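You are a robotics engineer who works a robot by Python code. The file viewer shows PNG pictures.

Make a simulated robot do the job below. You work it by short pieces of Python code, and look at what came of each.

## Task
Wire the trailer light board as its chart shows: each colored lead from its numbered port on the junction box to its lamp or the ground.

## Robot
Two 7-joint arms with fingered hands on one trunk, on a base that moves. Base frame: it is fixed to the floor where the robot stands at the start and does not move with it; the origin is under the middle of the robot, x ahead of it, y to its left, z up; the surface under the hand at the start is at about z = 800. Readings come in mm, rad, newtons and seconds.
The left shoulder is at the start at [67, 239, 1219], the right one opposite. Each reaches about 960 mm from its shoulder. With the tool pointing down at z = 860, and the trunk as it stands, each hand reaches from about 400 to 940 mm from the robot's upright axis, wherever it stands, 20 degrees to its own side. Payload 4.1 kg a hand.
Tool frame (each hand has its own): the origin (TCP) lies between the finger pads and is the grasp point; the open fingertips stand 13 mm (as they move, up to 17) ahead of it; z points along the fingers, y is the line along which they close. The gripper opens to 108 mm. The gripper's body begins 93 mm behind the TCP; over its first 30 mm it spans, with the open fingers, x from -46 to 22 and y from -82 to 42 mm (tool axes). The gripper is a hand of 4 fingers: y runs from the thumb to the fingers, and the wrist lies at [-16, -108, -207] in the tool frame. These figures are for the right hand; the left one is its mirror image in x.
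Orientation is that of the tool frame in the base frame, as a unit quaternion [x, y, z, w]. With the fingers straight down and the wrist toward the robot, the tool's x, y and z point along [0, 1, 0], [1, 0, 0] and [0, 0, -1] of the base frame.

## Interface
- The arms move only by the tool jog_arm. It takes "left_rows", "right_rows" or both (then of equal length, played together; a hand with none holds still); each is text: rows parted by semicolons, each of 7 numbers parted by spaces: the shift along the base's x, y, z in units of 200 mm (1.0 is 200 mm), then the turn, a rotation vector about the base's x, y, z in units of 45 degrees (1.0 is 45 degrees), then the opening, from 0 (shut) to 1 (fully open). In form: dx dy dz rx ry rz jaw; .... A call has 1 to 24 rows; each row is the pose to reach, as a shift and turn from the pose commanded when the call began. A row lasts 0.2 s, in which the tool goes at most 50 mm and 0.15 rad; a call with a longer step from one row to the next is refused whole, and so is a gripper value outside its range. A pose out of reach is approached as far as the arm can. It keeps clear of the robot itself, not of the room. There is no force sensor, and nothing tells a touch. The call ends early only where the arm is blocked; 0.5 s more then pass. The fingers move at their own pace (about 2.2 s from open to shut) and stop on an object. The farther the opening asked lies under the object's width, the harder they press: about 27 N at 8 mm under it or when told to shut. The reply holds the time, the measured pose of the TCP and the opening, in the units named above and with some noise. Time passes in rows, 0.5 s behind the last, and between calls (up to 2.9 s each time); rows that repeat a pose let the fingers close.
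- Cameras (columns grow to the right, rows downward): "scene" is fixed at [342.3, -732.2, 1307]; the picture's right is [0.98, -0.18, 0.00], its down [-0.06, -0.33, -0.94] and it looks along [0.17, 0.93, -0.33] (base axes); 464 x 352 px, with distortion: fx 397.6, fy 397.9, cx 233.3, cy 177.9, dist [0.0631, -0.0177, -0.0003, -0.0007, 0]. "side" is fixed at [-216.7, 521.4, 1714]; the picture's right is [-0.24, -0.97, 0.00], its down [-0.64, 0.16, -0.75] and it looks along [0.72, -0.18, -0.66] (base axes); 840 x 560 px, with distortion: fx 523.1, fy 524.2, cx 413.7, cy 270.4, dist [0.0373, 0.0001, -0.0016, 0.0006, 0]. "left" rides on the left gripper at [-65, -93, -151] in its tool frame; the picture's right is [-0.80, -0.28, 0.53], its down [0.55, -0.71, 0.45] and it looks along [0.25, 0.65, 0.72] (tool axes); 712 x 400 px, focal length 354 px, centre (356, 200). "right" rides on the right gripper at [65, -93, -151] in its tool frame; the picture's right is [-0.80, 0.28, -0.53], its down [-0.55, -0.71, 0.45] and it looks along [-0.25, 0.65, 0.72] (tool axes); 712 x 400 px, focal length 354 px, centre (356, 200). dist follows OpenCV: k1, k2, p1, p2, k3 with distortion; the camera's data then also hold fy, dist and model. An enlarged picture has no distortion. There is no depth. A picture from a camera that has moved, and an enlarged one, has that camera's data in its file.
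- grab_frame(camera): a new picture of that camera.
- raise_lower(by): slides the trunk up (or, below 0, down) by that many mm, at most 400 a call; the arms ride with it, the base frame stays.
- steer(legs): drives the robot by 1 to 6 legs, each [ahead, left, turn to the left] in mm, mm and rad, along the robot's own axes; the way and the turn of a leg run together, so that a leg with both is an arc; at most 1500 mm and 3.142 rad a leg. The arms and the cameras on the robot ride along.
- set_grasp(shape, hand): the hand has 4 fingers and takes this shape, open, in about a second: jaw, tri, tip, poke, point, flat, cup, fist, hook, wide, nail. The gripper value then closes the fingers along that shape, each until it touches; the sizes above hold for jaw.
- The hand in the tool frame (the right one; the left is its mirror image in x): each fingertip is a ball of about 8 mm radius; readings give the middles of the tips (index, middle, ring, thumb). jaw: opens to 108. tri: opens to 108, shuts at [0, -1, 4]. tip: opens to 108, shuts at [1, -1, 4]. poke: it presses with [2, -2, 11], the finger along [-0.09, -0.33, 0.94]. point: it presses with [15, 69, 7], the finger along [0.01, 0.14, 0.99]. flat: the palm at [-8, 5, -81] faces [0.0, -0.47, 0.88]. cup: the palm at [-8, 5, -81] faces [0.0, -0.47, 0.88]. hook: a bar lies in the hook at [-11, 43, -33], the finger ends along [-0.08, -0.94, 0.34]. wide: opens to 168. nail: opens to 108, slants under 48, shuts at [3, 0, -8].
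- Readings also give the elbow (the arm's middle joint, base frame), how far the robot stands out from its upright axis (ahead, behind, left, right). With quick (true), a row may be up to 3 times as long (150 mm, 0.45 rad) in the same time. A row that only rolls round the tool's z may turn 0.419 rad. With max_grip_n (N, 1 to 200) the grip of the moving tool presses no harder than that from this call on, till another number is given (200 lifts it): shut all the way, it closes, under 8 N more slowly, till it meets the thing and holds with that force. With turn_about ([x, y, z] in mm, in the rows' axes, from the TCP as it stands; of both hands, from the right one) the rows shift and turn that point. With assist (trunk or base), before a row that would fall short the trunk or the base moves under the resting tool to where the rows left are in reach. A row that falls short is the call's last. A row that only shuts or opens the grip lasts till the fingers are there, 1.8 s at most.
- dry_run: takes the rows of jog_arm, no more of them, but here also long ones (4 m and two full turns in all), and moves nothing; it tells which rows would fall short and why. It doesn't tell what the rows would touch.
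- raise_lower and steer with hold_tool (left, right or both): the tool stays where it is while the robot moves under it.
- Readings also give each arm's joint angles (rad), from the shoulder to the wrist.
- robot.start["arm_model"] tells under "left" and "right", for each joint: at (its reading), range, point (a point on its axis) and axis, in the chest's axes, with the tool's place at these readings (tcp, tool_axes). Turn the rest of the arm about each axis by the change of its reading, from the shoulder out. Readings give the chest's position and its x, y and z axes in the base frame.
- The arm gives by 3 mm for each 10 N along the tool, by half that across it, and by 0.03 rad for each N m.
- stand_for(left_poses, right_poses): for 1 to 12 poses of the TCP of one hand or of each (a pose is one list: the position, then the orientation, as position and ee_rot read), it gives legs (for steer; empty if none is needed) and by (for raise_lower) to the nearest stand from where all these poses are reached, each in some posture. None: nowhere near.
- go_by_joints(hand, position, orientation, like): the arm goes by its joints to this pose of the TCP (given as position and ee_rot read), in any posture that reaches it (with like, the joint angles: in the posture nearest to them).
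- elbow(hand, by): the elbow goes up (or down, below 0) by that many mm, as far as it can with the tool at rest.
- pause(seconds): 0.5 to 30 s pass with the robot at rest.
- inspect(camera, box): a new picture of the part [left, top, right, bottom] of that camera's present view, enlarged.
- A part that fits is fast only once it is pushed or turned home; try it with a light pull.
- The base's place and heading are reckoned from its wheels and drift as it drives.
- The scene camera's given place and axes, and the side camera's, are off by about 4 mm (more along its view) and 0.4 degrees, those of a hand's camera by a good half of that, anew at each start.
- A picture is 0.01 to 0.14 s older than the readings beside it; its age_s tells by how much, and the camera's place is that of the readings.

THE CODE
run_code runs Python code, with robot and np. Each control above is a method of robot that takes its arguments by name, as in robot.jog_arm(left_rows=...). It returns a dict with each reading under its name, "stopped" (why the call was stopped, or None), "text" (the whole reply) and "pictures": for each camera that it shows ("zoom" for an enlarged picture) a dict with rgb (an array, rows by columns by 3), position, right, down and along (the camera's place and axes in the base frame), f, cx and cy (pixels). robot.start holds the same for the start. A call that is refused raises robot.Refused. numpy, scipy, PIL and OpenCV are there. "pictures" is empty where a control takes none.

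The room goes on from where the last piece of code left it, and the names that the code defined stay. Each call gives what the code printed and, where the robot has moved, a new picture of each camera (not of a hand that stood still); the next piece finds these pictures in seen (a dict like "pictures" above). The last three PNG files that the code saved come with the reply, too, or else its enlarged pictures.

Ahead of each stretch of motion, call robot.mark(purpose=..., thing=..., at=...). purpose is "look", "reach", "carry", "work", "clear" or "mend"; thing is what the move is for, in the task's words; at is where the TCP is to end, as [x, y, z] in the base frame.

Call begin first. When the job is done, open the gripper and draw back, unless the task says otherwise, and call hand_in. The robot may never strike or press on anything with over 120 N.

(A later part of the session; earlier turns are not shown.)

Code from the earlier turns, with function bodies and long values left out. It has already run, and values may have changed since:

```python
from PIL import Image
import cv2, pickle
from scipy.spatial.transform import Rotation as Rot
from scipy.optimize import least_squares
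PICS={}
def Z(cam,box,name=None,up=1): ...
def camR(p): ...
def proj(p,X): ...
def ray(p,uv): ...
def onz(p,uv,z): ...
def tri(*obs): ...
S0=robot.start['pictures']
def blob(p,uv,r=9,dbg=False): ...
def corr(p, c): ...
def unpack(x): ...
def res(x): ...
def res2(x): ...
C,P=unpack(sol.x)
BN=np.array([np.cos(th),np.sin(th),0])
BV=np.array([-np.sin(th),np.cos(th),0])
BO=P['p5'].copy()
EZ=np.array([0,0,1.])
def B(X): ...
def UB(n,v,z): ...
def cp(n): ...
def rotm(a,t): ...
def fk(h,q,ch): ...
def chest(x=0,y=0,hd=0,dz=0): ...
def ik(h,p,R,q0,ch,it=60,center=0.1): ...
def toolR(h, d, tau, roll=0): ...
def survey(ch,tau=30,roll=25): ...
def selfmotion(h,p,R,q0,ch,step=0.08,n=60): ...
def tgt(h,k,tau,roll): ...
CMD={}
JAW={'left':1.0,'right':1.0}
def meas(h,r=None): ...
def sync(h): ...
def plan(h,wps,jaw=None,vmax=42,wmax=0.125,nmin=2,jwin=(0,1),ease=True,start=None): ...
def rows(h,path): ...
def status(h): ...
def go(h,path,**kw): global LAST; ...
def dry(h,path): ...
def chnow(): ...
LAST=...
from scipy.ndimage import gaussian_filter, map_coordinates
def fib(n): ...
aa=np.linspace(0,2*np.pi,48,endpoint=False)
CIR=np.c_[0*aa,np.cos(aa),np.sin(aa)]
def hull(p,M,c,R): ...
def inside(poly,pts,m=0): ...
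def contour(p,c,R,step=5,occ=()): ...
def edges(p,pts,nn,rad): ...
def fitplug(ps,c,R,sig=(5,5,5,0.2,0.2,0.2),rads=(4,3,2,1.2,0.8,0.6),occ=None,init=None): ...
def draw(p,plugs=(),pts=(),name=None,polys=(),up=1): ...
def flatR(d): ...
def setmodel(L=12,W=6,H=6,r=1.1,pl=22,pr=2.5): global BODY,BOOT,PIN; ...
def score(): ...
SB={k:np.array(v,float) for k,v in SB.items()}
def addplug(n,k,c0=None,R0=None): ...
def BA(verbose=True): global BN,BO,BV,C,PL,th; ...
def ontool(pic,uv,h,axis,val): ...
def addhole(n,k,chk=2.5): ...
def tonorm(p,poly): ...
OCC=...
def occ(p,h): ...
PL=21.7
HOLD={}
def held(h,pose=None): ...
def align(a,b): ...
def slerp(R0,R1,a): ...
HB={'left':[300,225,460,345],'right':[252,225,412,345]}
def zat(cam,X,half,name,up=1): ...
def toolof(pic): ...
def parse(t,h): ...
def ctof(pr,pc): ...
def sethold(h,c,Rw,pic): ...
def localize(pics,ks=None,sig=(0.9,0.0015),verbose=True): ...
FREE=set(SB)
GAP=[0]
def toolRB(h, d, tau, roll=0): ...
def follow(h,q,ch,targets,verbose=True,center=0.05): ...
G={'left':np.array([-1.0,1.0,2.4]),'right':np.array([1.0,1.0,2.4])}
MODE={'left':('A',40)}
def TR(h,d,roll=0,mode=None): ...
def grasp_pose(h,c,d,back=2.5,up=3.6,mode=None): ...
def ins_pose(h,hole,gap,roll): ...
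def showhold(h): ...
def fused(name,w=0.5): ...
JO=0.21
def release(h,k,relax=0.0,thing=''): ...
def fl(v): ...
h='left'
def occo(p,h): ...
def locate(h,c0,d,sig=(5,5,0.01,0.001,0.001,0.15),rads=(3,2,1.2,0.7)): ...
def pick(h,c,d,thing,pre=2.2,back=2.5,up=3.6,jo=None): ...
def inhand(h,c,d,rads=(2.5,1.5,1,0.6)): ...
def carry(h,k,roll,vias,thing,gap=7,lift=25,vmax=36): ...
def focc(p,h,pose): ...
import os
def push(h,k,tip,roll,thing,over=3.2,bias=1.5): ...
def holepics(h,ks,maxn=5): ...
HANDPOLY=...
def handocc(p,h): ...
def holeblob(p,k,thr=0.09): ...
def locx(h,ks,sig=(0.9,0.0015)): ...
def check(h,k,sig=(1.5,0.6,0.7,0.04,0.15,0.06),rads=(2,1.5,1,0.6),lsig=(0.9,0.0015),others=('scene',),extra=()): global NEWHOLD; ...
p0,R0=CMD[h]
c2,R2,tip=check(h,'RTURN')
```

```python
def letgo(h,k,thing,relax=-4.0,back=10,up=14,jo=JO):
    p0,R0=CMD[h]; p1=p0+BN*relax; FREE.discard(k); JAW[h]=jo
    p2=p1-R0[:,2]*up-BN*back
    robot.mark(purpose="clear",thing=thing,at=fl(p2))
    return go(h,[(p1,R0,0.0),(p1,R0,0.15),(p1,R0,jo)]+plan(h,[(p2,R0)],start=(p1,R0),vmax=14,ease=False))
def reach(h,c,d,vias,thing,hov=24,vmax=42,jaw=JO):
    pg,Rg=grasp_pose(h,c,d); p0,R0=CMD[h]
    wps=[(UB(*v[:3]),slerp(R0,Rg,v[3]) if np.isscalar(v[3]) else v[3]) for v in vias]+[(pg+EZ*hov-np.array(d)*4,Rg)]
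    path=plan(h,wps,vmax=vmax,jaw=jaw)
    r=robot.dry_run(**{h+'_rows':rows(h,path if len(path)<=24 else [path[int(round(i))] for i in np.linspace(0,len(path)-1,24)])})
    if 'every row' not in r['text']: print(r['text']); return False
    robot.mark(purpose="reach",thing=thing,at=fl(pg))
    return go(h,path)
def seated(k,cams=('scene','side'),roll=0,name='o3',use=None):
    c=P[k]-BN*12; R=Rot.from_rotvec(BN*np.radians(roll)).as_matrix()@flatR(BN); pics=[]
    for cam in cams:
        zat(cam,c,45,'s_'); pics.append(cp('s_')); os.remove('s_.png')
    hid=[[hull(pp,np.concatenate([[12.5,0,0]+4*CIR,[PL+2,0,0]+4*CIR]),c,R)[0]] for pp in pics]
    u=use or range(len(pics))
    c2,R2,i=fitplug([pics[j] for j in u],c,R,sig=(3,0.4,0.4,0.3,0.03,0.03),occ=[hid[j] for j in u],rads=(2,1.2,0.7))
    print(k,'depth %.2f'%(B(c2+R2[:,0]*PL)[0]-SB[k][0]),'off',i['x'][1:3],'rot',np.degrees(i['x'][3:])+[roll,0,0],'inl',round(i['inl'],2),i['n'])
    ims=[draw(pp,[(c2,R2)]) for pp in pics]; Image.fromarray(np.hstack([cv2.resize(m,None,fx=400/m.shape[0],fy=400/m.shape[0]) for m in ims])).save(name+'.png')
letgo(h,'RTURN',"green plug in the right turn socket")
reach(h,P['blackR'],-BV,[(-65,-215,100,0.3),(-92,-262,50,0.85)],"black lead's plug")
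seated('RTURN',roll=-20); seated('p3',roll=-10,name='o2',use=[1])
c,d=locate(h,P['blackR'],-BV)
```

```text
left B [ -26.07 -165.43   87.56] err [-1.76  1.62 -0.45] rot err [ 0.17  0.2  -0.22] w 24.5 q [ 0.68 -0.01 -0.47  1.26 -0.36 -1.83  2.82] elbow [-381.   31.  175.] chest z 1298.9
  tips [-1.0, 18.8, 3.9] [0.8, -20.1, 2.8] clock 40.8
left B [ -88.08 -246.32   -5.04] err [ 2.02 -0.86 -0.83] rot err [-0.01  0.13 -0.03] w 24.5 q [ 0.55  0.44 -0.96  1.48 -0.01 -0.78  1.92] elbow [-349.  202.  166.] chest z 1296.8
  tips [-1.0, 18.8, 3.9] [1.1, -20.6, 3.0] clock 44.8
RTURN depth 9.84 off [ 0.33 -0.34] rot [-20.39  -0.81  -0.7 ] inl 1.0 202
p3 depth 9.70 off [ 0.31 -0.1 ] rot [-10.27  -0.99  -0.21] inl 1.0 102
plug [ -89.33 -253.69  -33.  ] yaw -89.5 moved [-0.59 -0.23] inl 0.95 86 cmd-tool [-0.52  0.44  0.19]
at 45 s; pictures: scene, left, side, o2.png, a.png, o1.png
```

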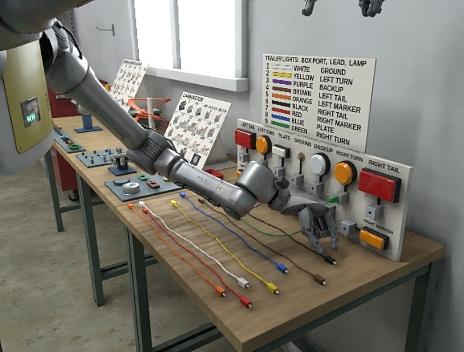

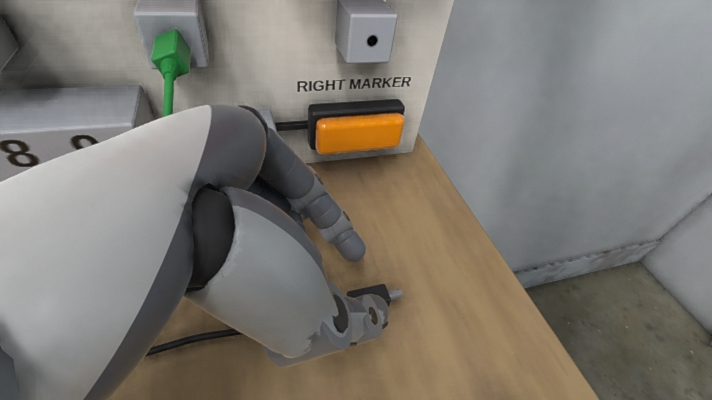

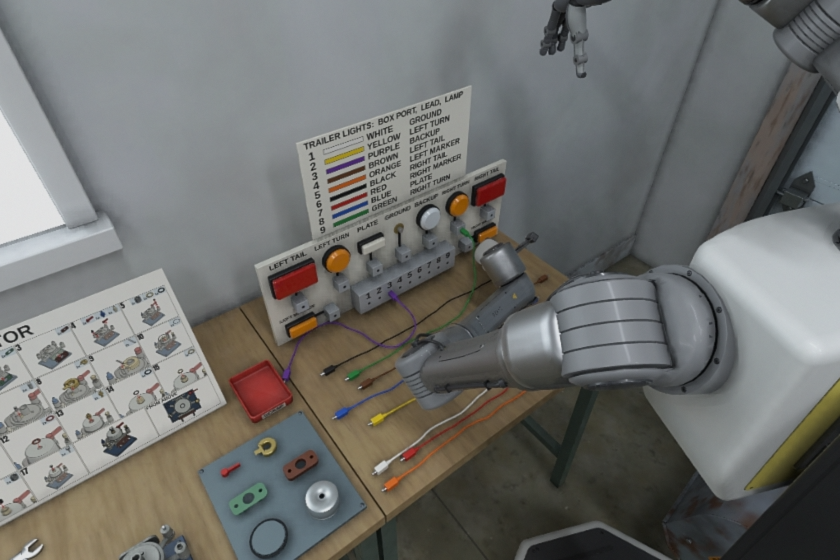

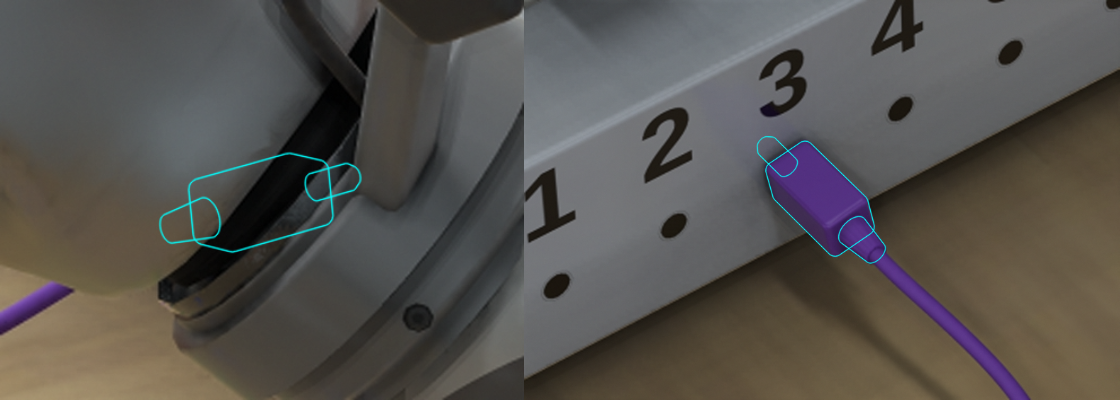

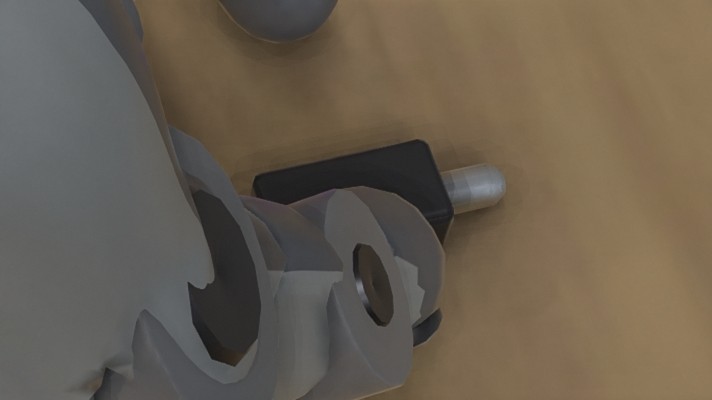

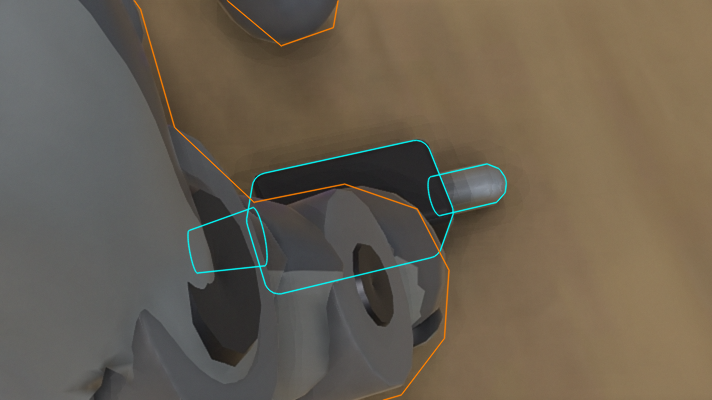

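```python
pick(h,c,d,"black lead's plug"); inhand(h,c,d)
if 11<LAST[h+'_width']<16.5:
    carry(h,'RTAIL',28,[(-95,-275,55,0.35)],"black lead to the right tail lamp",gap=8)
    c2,R2,tip=check(h,'RTAIL',sig=(1,0.5,0.6,0.04,0.1,0.05))
```

```text
left B [ -89.62 -249.47  -26.34] err [ 1.27 -1.02  1.87] rot err [-0.1   0.28 -0.01] w 15.6 q [ 0.53  0.41 -0.97  1.41 -0.06 -0.73  1.94] elbow [-354.  197.  161.] chest z 1296.3
  tips [-1.9, 10.4, 1.3] [-1.4, -11.1, 1.2] clock 47.0
 hold: centre [ 5.66  0.73 -5.11] tip [27.33 -0.25 -5.36] rpy [ 0.12  0.65 -2.6 ]
 fit [ 0.44 -0.27 -0.34] inl 0.93 81
left B [ -22.77 -273.14   79.06] err [0.61 0.37 0.15] rot err [0.24 0.05 0.11] w 11.7 q [ 0.87 -0.18 -0.4   0.89 -0.33 -1.65  3.01] elbow [-383.  -45.  226.] chest z 1297.5
  tips [-1.9, 11.0, 3.2] [-1.5, -10.0, 1.9] clock 51.7
 loc ['RTAIL', 'RMARK', 'p9', 'p8', 'p7'] [ 0.73  0.46 -0.15] [-0.02  0.   -0.09] res 0.07
hand tip [-6.24  0.65  0.36] axis [ 1.   -0.01 -0.  ] slip [ 0.44 -0.03 -0.  ] [-0.2  0.3 -0.2] inl 0.85 82
both tip [-5.87  0.64 -0.52] axis [ 1.   -0.01  0.01] slip [ 0.81  0.63 -1.1 ] [-0.6 -0.5 -0.9] inl 0.88 129
 tool-cmd [1.32 0.81 0.43]
at 52 s; pictures: scene, left, side, o2.png, o1.png
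```

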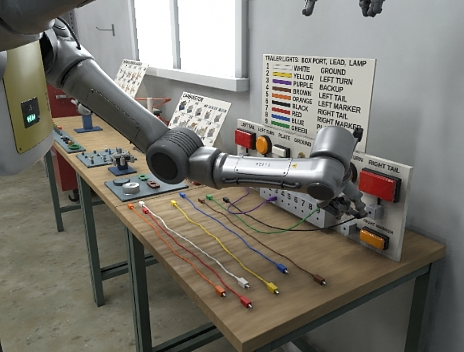

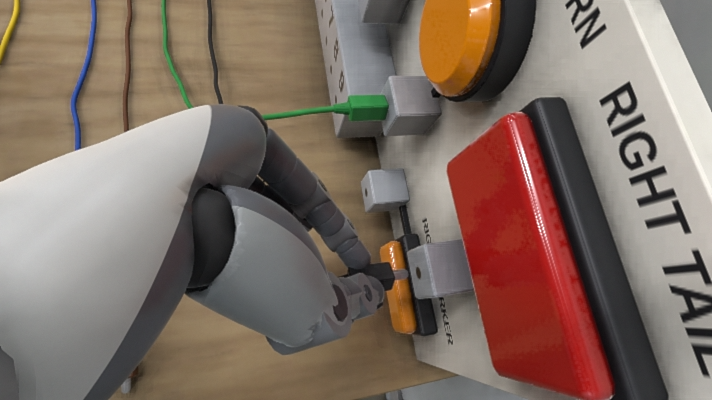

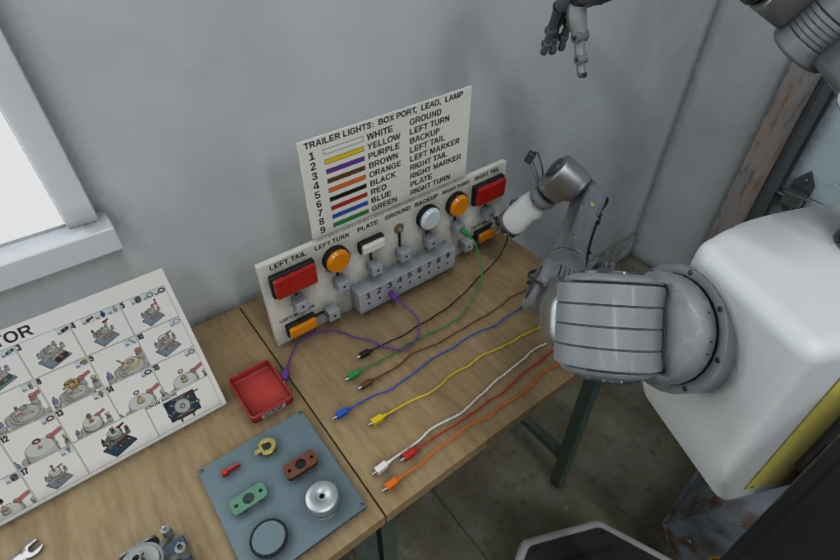

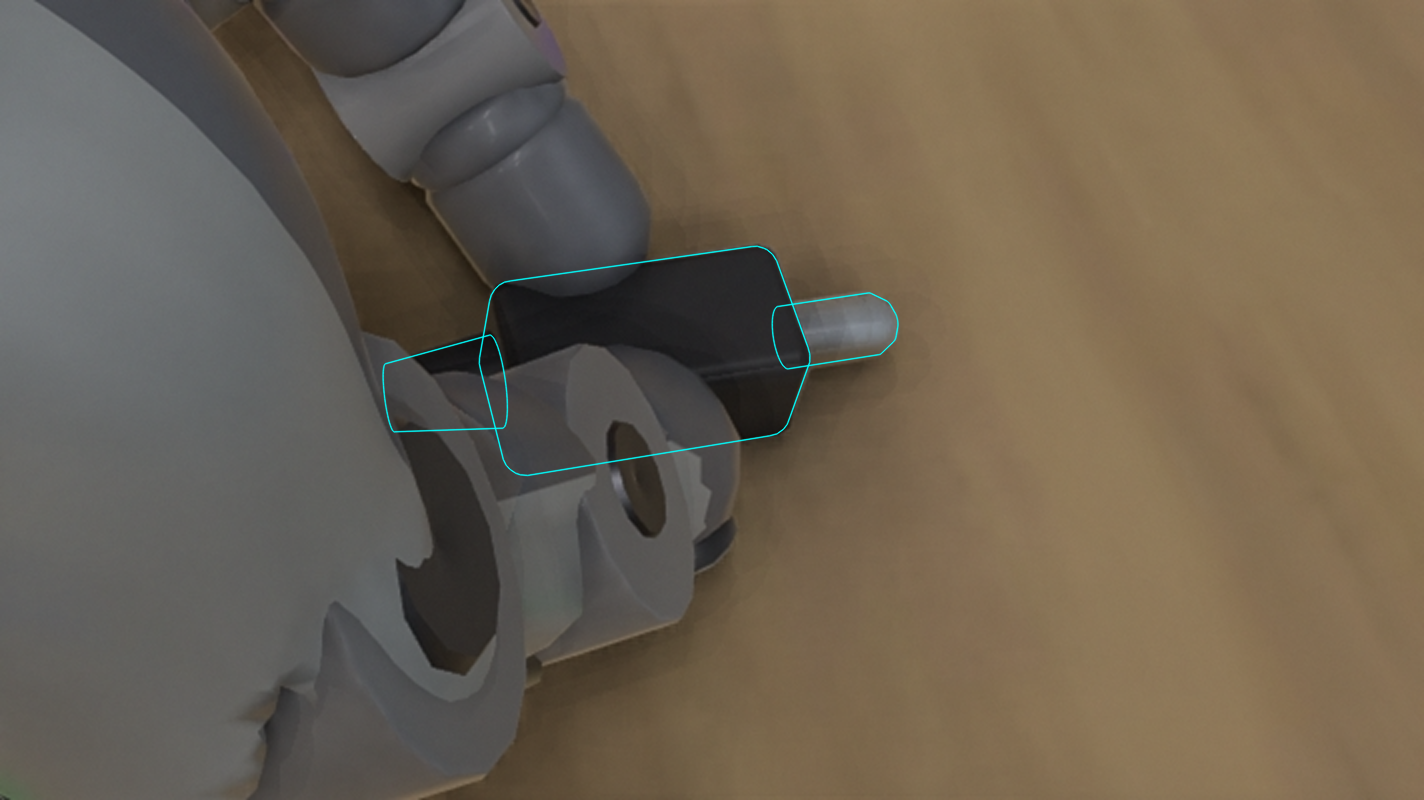

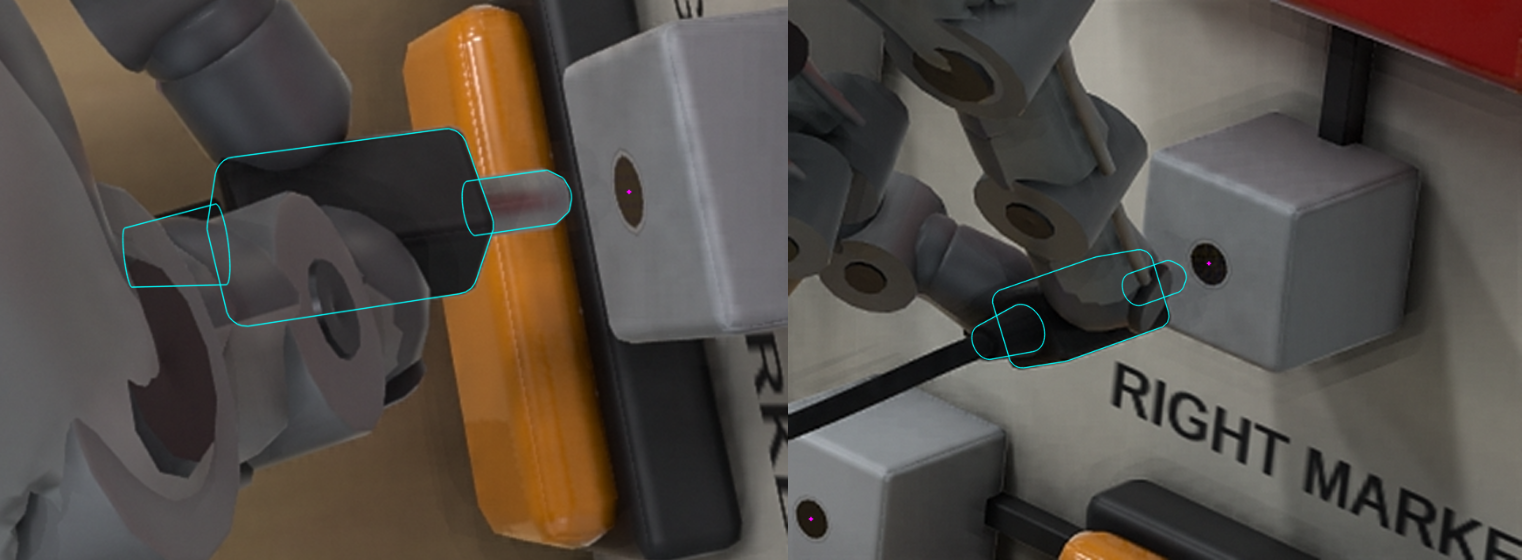

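```python
HOLD[h]=NEWHOLD
p0,R0=CMD[h]; r=robot.dry_run(left_rows=rows(h,[(p0+BN*d,R0,0) for d in(7,14,22)])); print(r['text'][:200])
if 'every row' in r['text']:
    push(h,'RTAIL',tip,28,"black plug into the right tail socket",over=4.8,bias=1.2)
    c2,R2,tip=check(h,'RTAIL',sig=(2,0.6,0.7,0.04,0.15,0.06))
```

```text
every row is in reach
left fingertips at the last pose, as now bent (base frame): [[799.0, 64.0, 912.0], [750.0, 49.0, 957.0], [735.0, 37.0, 954.0], [806.0, 47.0, 922.0]]
left B [  -6.41 -275.24   78.86] err [-3.7  -0.54  0.49] rot err [0.19 0.29 0.05] w 11.9 q [ 0.92 -0.18 -0.36  0.79 -0.33 -1.59  3.01] elbow [-373.  -54.  241.] chest z 1297.2
  tips [-1.1, 11.2, 3.0] [-1.5, -10.0, 1.9] clock 53.6
 loc ['RMARK', 'p9', 'p8', 'p7', 'p6'] [ 1.49  0.46 -0.04] [-0.    0.01 -0.1 ] res 0.31
hand tip [10.09  0.1  -0.54] axis [ 1.    0.01 -0.  ] slip [-0.95  0.27  0.16] [-0.1  0.3  1.2] inl 0.89 47
both tip [ 9.84 -0.08  0.54] axis [ 1.   -0.    0.02] slip [-1.19  0.03  0.71] [-0.6 -0.6  0.1] inl 0.96 83
 tool-cmd [-2.44  0.74  1.34]
at 54 s; pictures: scene, left, side, o1.png
```

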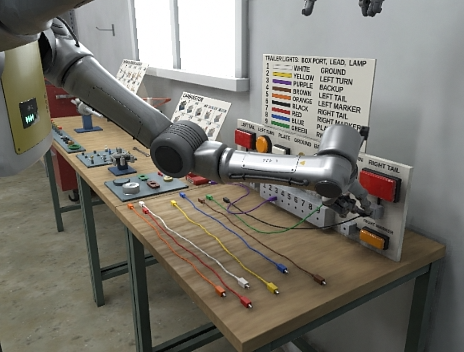

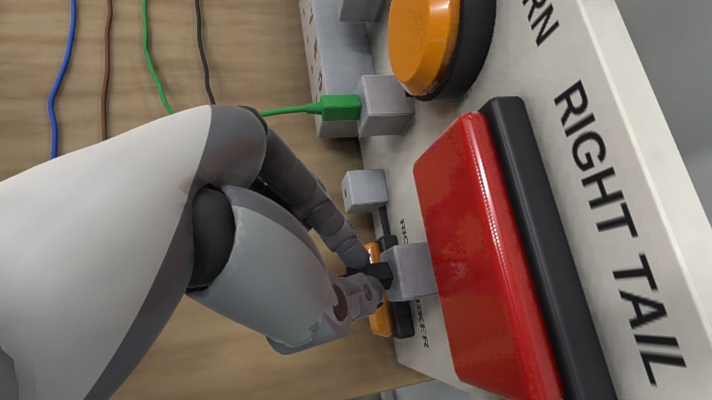

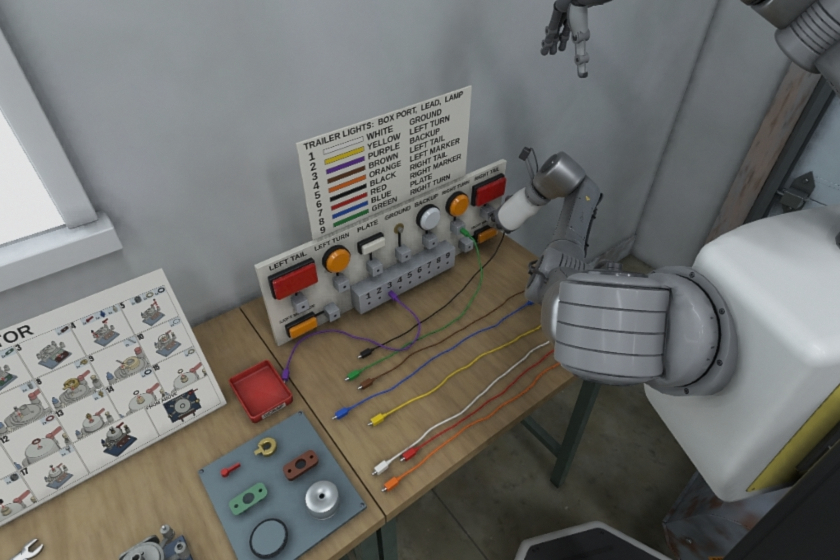

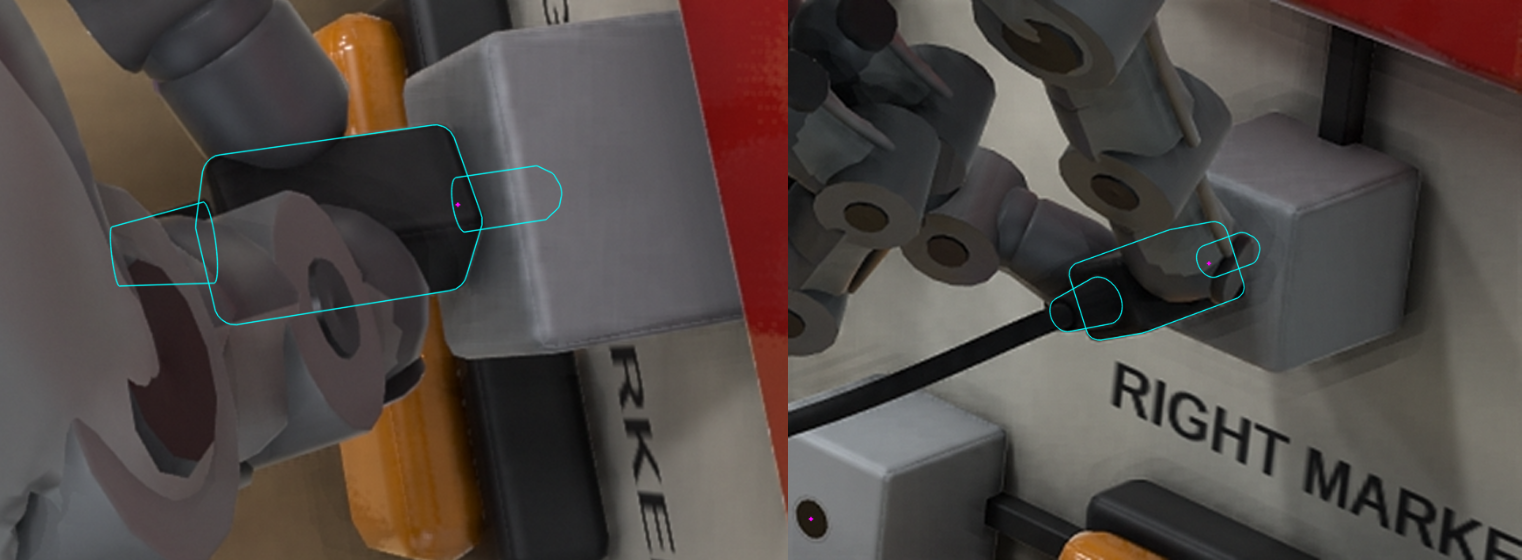

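```python
def topview(cam,n0,n1,v0,v1,name,s=2.0,z=-35):
    # picture rectified onto the bench plane: up = toward the board, left = left
    cs=[UB(n,v,z) for n in(n0,n1) for v in(v0,v1)]
    p=robot.grab_frame(camera=cam)['pictures'][cam]; p['cam']=cam; uv=proj(cp(p),cs); H,W=p['rgb'].shape[:2]
    lo=np.maximum(uv.min(0),0); hi=np.minimum(uv.max(0),[W,H]); q=cp(Z(cam,[*lo,*hi]))
    ns=np.arange(n1,n0,-1/s); vs=np.arange(v1,v0,-1/s); N,V=np.meshgrid(ns,vs,indexing='ij')
    X=BO+N[...,None]*BN+V[...,None]*BV+z*EZ; m=proj(q,X.reshape(-1,3)).reshape(*N.shape,2).astype(np.float32)-0.5
    im=cv2.remap(q['rgb'],m[...,0],m[...,1],cv2.INTER_CUBIC)
    for n in range(int(np.ceil(n0/50))*50,int(n1),50):
        y=int((n1-n)*s); cv2.line(im,(0,y),(12,y),(0,255,255),1); cv2.putText(im,str(n),(14,y+4),0,0.4,(0,255,255),1)
        for v in range(int(np.ceil(v0/50))*50,int(v1),50): cv2.circle(im,(int((v1-v)*s),y),1,(0,255,255),-1)
    for v in range(int(np.ceil(v0/50))*50,int(v1),50):
        x=int((v1-v)*s); cv2.line(im,(x,0),(x,12),(0,255,255),1); cv2.putText(im,str(v),(x-12,24),0,0.4,(0,255,255),1)
    Image.fromarray(im).save(name+'.png')
topview('side',-420,60,-120,480,'o1',s=1.8)
Z('side',[265,320,405,413],'b');
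```

```text
at 54 s; pictures: o1.png, b.png
```

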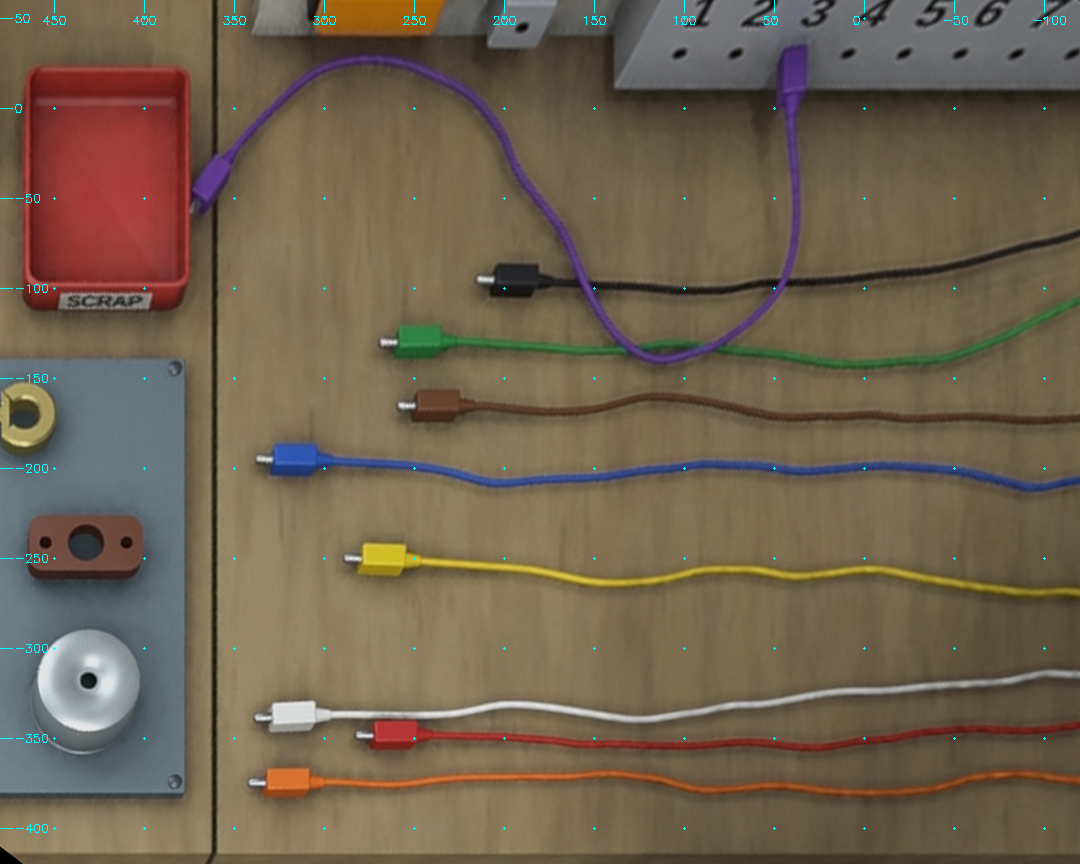

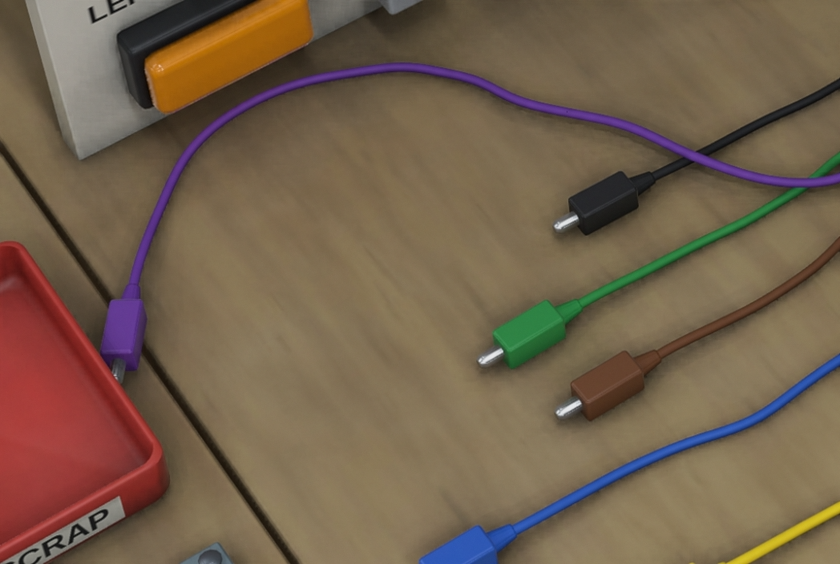

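```python
def locfixed(cam,n,v,yaw,half=45,show=None,sig=(8,8,0.01,0.001,0.001,0.3)):
    c0=UB(n,v,-33); d=BN*np.cos(np.radians(yaw))+BV*np.sin(np.radians(yaw))
    zat(cam,c0,half,'s_'); p=cp('s_'); os.remove('s_.png')
    c,R,i=fitplug([p],c0,flatR(d),sig=sig,rads=(4,3,2,1.2,0.7))
    print('plug',B(c),'yaw',round(np.degrees(np.arctan2(R[:,0]@BV,R[:,0]@BN)),1),'inl',round(i['inl'],2))
    if show: draw(p,[(c,R)],name=show)
    return c,R[:,0]
cg,dg=locfixed('side',-130,248,90); cb,db=locfixed('side',-95,193,88); cpu,dpu=locfixed('side',-41,363,150,show='o2')
letgo(h,'RTAIL',"black plug in the right tail socket",relax=-4.5)
MODE[h]=('B',45)
pg,Rg=grasp_pose(h,cg,dg); p0,R0=CMD[h]
vias=[(-90,-215,135,0.12),(-160,60,110,0.7)]
follow(h,np.array(LAST['left_joint angles']),chnow(),[(str(v),UB(*v[:3]),slerp(R0,Rg,v[3])) for v in vias]+[('g',pg,Rg)])
reach(h,cg,dg,vias,"green lead's other plug")
seated('RTAIL',roll=-28)
```

```text
plug [-131.25  249.18  -33.  ] yaw 91.4 inl 0.89
plug [-97.19 195.63 -33.  ] yaw 89.0 inl 0.81
plug [-43.96 364.13 -33.  ] yaw 144.8 inl 0.9
left B [ -25.45 -270.49   88.06] err [ 0.86 -0.41  0.11] rot err [ 0.18  0.   -0.03] w 23.2 q [ 0.86 -0.18 -0.4   0.94 -0.34 -1.68  3.  ] elbow [-387.  -43.  225.] chest z 1298.3
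  tips [-0.8, 18.8, 3.6] [0.5, -17.5, 2.8] clock 55.7
(-90, -215, 135, 0.12) err 0 mg 0.06 [ 0.69 -0.22 -0.31  1.34 -0.55 -1.95  2.5 ] elbow [-423.  -32.  183.]
(-160, 60, 110, 0.7) err 6 mg 0.0 [ 0.3  -0.07 -0.17  1.85 -0.91 -1.91  0.71] elbow [-488.   86.  103.]
g err 0 mg 0.17 [ 0.    0.21 -0.11  1.67 -0.73 -1.39  0.33] elbow [-543.  234.   85.]
left hand would fall short: row 5, 6, 7, 8, 9, 10, 11, 12, 13, 14, 15, 16, 17, 18, 19 (row 5: the arm would meet the robot's body; short by 4.0 mm and 0.017 rad; another posture of the arm reaches the last pose; with assist the robot looks for a place from which the rows are in reach)
left fingertips at the last pose, as now bent (base frame): [[496.0, 488.0, 832.0], [488.0, 447.0, 882.0], [482.0, 454.0, 898.0], [461.0, 473.0, 835.0]]
RTAIL depth 9.97 off [ 0.28 -0.11] rot [-29.3   -0.87   0.12] inl 0.69 202
at 56 s; pictures: scene, left, side, o2.png, o3.png
```

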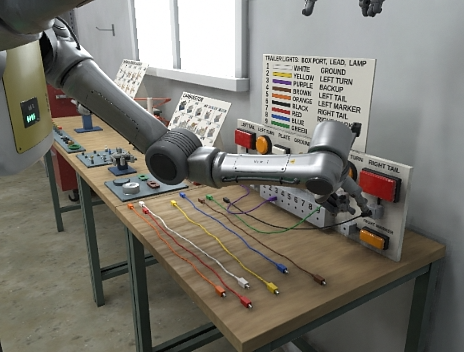

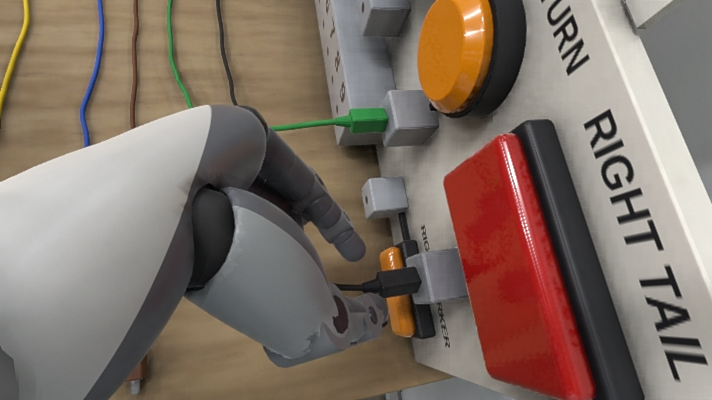

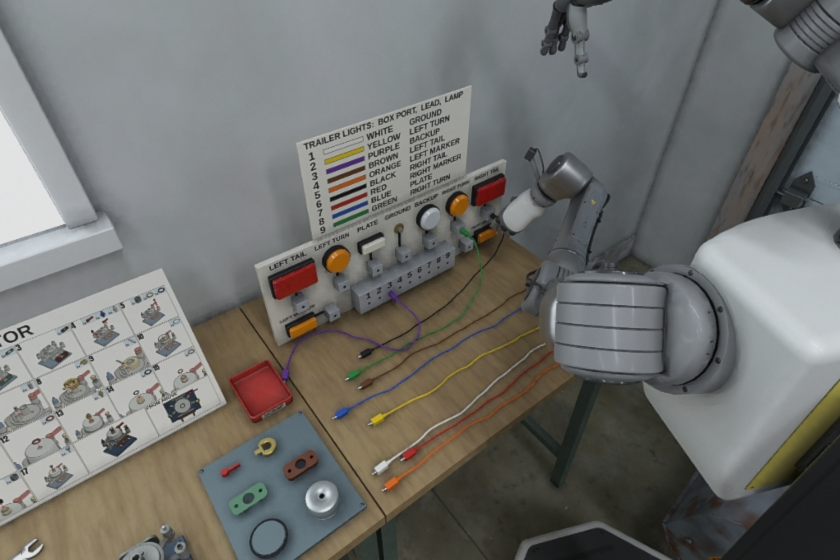

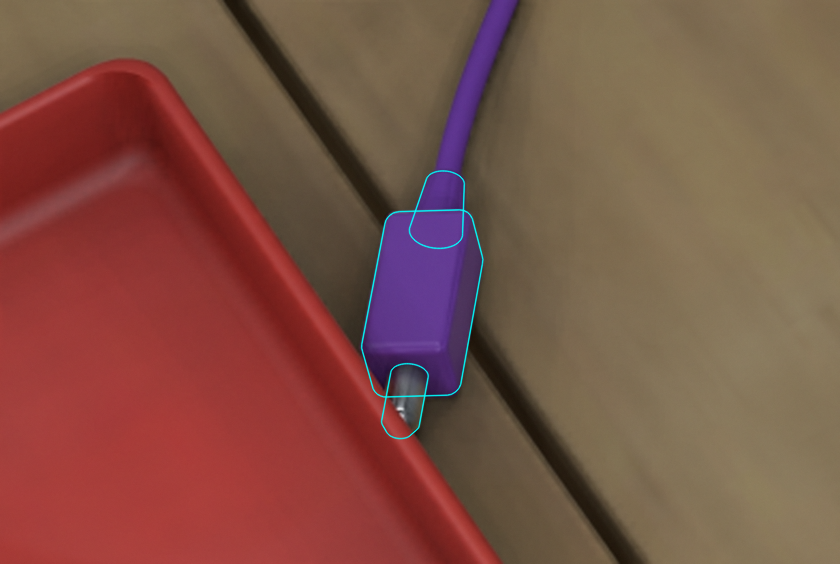

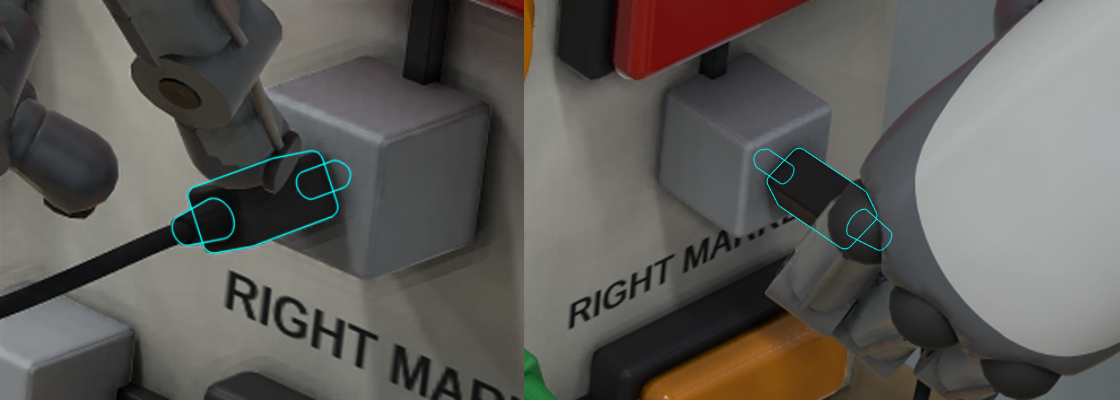

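```python
p0,R0=CMD[h]; Rm=toolR(h,-BV,15); Rm2=toolR(h,-BV,-15)
vias=[(-75,-220,130,slerp(R0,Rm,0.35)),(-130,-20,125,Rm),(-140,170,70,Rm2)]
follow(h,np.array(LAST['left_joint angles']),chnow(),[(str(v[:3]),UB(*v[:3]),v[3]) for v in vias]+[('g',pg,Rg)])
ok=reach(h,cg,dg,vias,"green lead's other plug")
if ok: c,d=locate(h,cg,dg)
```

```text
(-75, -220, 130) err 0 mg 0.11 [ 0.61 -0.07 -0.46  1.5  -0.42 -1.76  2.23] elbow [-408.   27.  158.]
(-130, -20, 125) err 0 mg 0.25 [ 0.28  0.54 -0.42  2.19  0.2  -1.61  1.17] elbow [-405.  289.  148.]
(-140, 170, 70) err 0 mg 0.3 [ 0.13  0.9  -0.53  2.19  0.14 -1.66  1.07] elbow [-425.  415.  216.]
g err 0 mg 0.29 [ 0.19  0.83 -0.84  1.79 -0.17 -1.72  1.  ] elbow [-416.  386.  196.]
left B [-131.58  241.71   -2.34] err [0.48 0.04 0.66] rot err [ 0.06 -0.04 -0.19] w 23.6 q [ 0.32  0.97 -1.03  1.9  -0.02 -1.81  1.15] elbow [-375.  404.  241.] chest z 1297.3
  tips [-0.8, 18.8, 3.6] [0.5, -17.5, 2.8] clock 62.5
plug [-130.45  248.45  -33.  ] yaw 90.8 moved [-0.75 -0.78] inl 0.95 106 cmd-tool [-0.11 -0.98  0.51]
at 63 s; pictures: scene, left, side, a.png, o1.png
```

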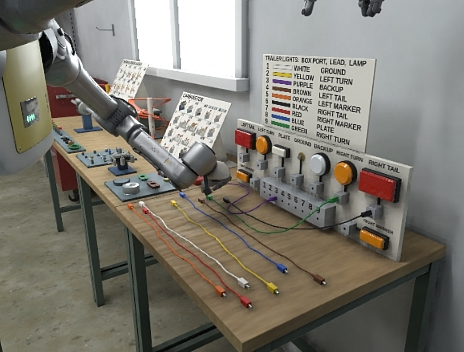

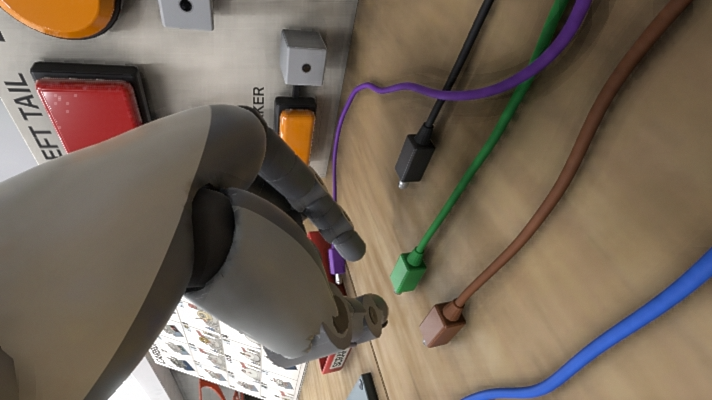

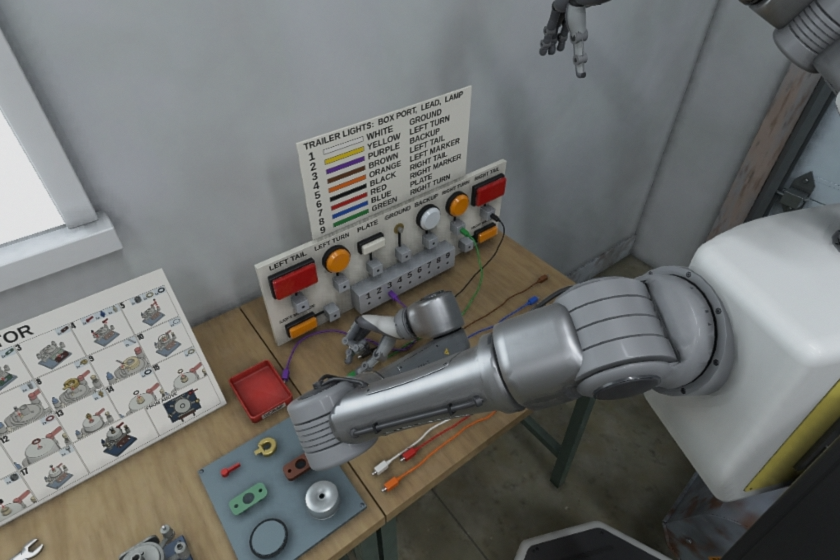

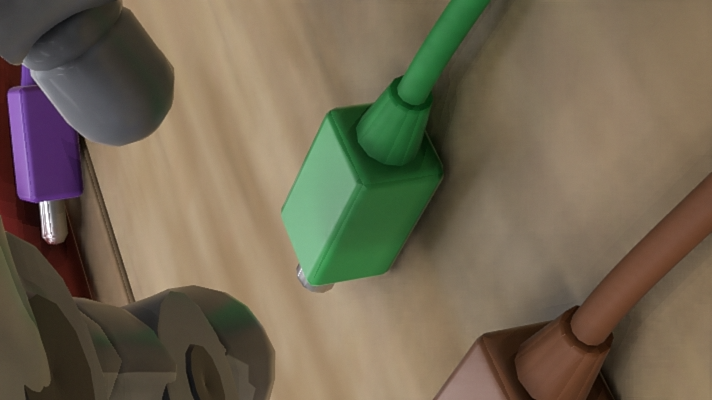

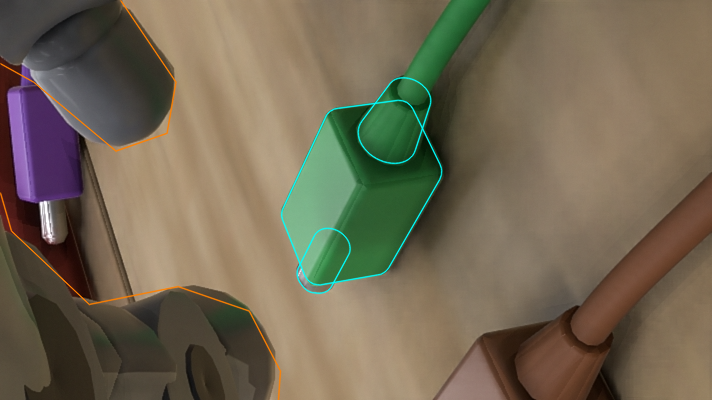

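```python
OCCA=OCC['left']; 
def occ(p,h): return [o*p['f']+[p['cx'],p['cy']] for o in (OCC[h] if MODE[h][0]=='A' else OCC[h][:1])]
c=(c+cg)/2
pick(h,c,d,"green lead's other plug",pre=1.8); inhand(h,c,d); zat('side',c,50,'b');
```

```text
left B [-132.8   245.26  -26.84] err [-0.95  0.44  0.16] rot err [ 0.03 -0.04 -0.03] w 13.3 q [ 0.31  0.95 -1.05  1.84 -0.04 -1.75  1.17] elbow [-381.  399.  234.] chest z 1297.4
  tips [-2.2, 11.1, 2.9] [-0.5, -10.5, 2.7] clock 64.5
 hold: centre [ 0.97 -1.45 -4.34] tip [22.66 -0.71 -4.36] rpy [0.46 0.06 1.94]
 fit [-2.11 -0.45  0.28] inl 0.84 63
at 65 s; pictures: scene, left, side, a.png, o2.png, b.png
```

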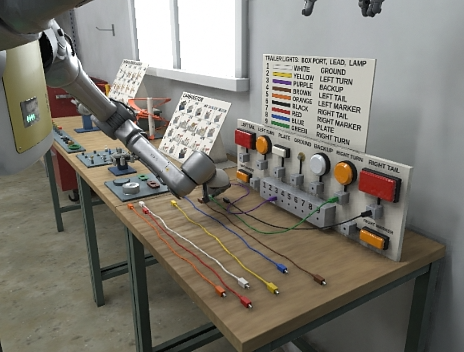

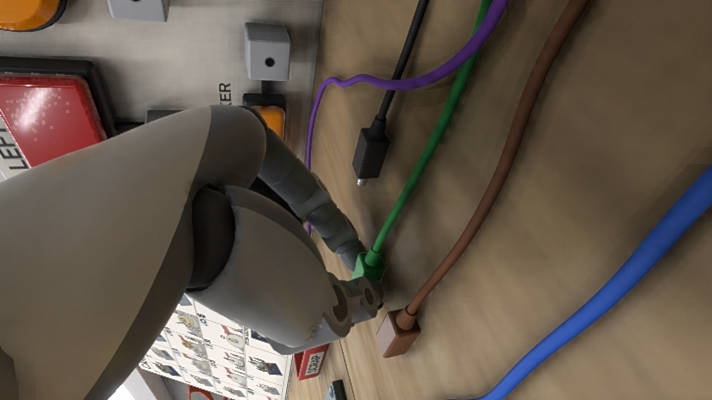

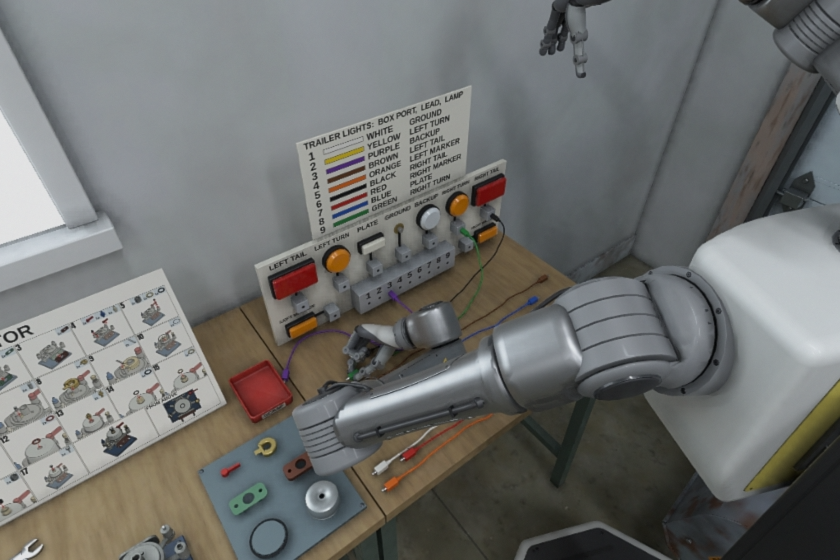

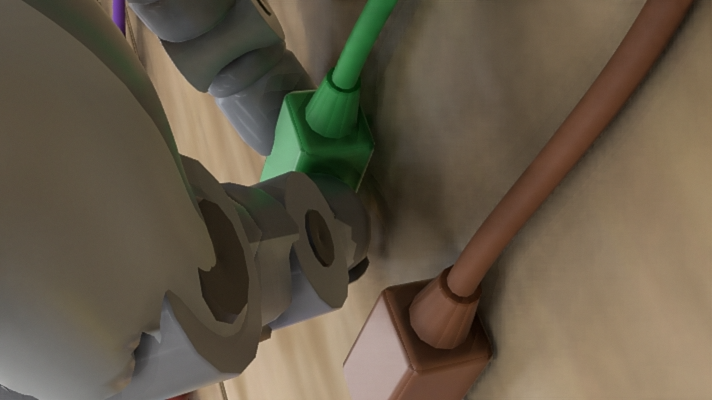

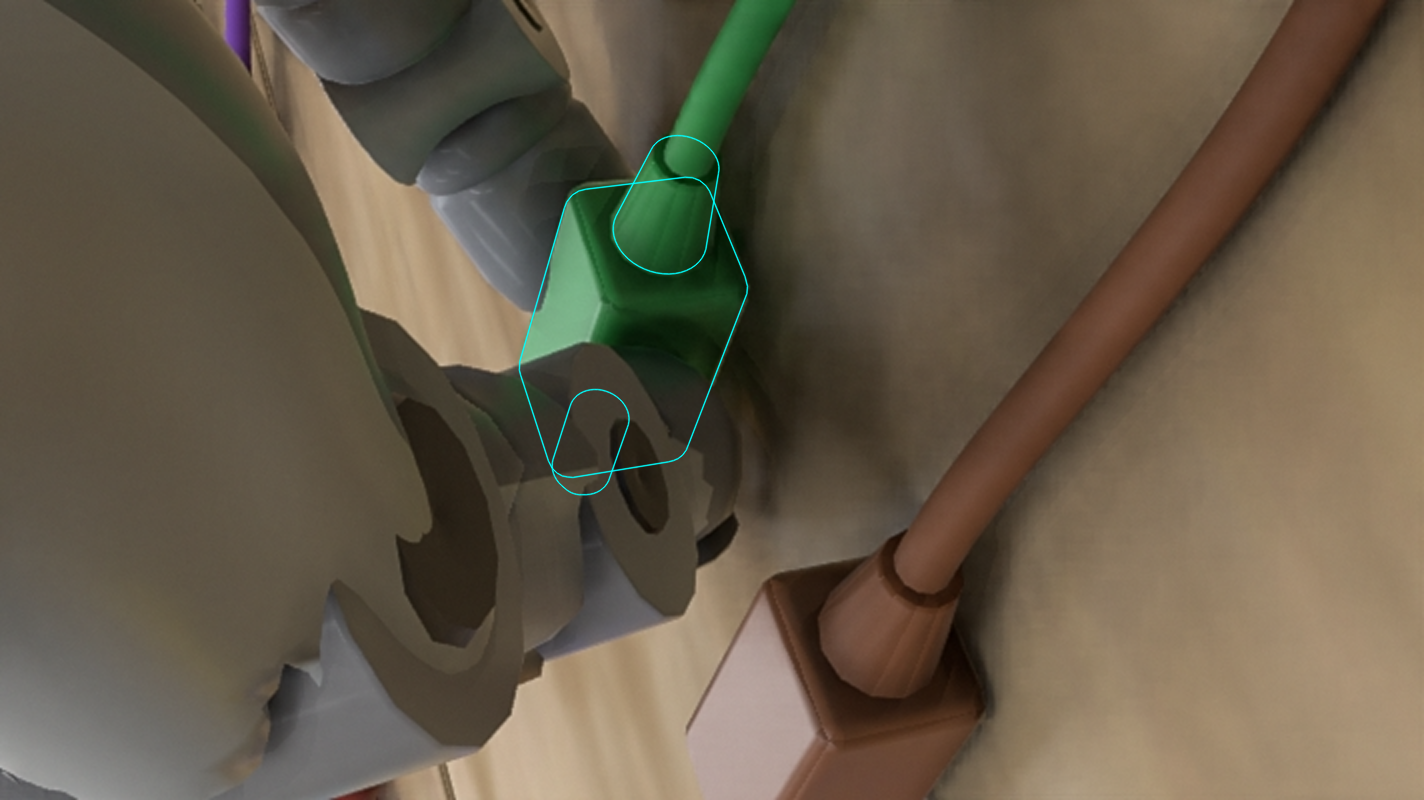

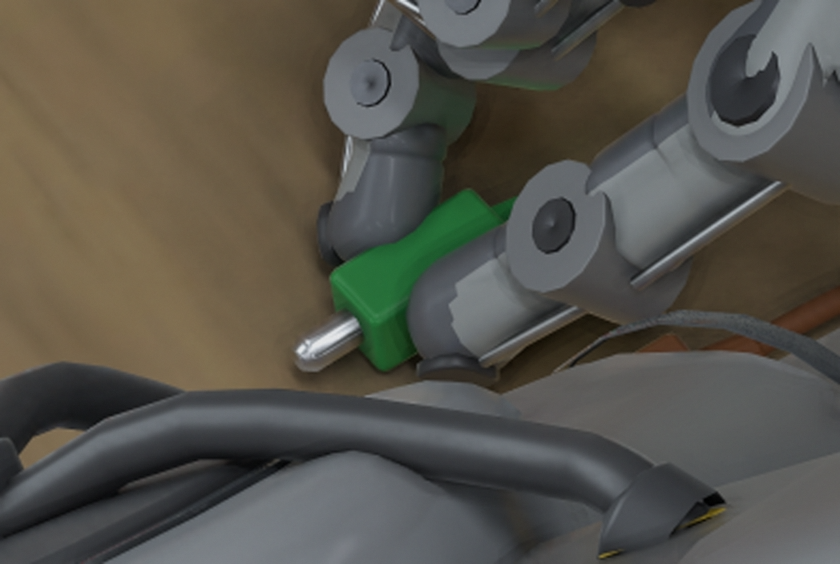

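```python
def inhand(h,c,d,rads=(2.5,1.5,1,0.6),others=()):
    Z(h,HB[h],'a'); p=fused('a'); pt,Rt=toolof(PICS['a'])
    g=pt+Rt@G[h]; y=Rt[:,1]; c0=c+y*((g-c)@y); c0[2]=BO[2]-32.7
    pics=[p]; oc=[occ(p,h)]
    for cam in others:
        zat(cam,c0,50,'s_'); pics.append(cp('s_')); oc.append(focc(pics[-1],h,(pt,Rt))); os.remove('s_.png')
    c2,R2,i=fitplug(pics,c0,flatR(d),sig=(2,0.6,0.8,0.03,0.04,0.08),occ=oc,rads=rads)
    sethold(h,c2,R2,PICS['a']); showhold(h); print(' fit',i['x'][:3],'inl',round(i['inl'],2),i['n']); os.remove('a.png')
    ims=[draw(pp,[(c2,R2)],up=2 if pp['cam']!='side' else 1) for pp in pics]; ims[0]=ims[0][60:700,250:1150]
    Image.fromarray(np.hstack([cv2.resize(m,None,fx=480/m.shape[0],fy=480/m.shape[0]) for m in ims])).save('o2.png')
inhand(h,c,d,others=('side',))
```

```text
hold: centre [ 2.53 -1.64 -4.74] tip [24.14  0.35 -4.28] rpy [ 0.14 -1.22  5.25]
 fit [-0.55 -0.64 -0.12] inl 0.71 149
at 65 s; pictures: o2.png
```

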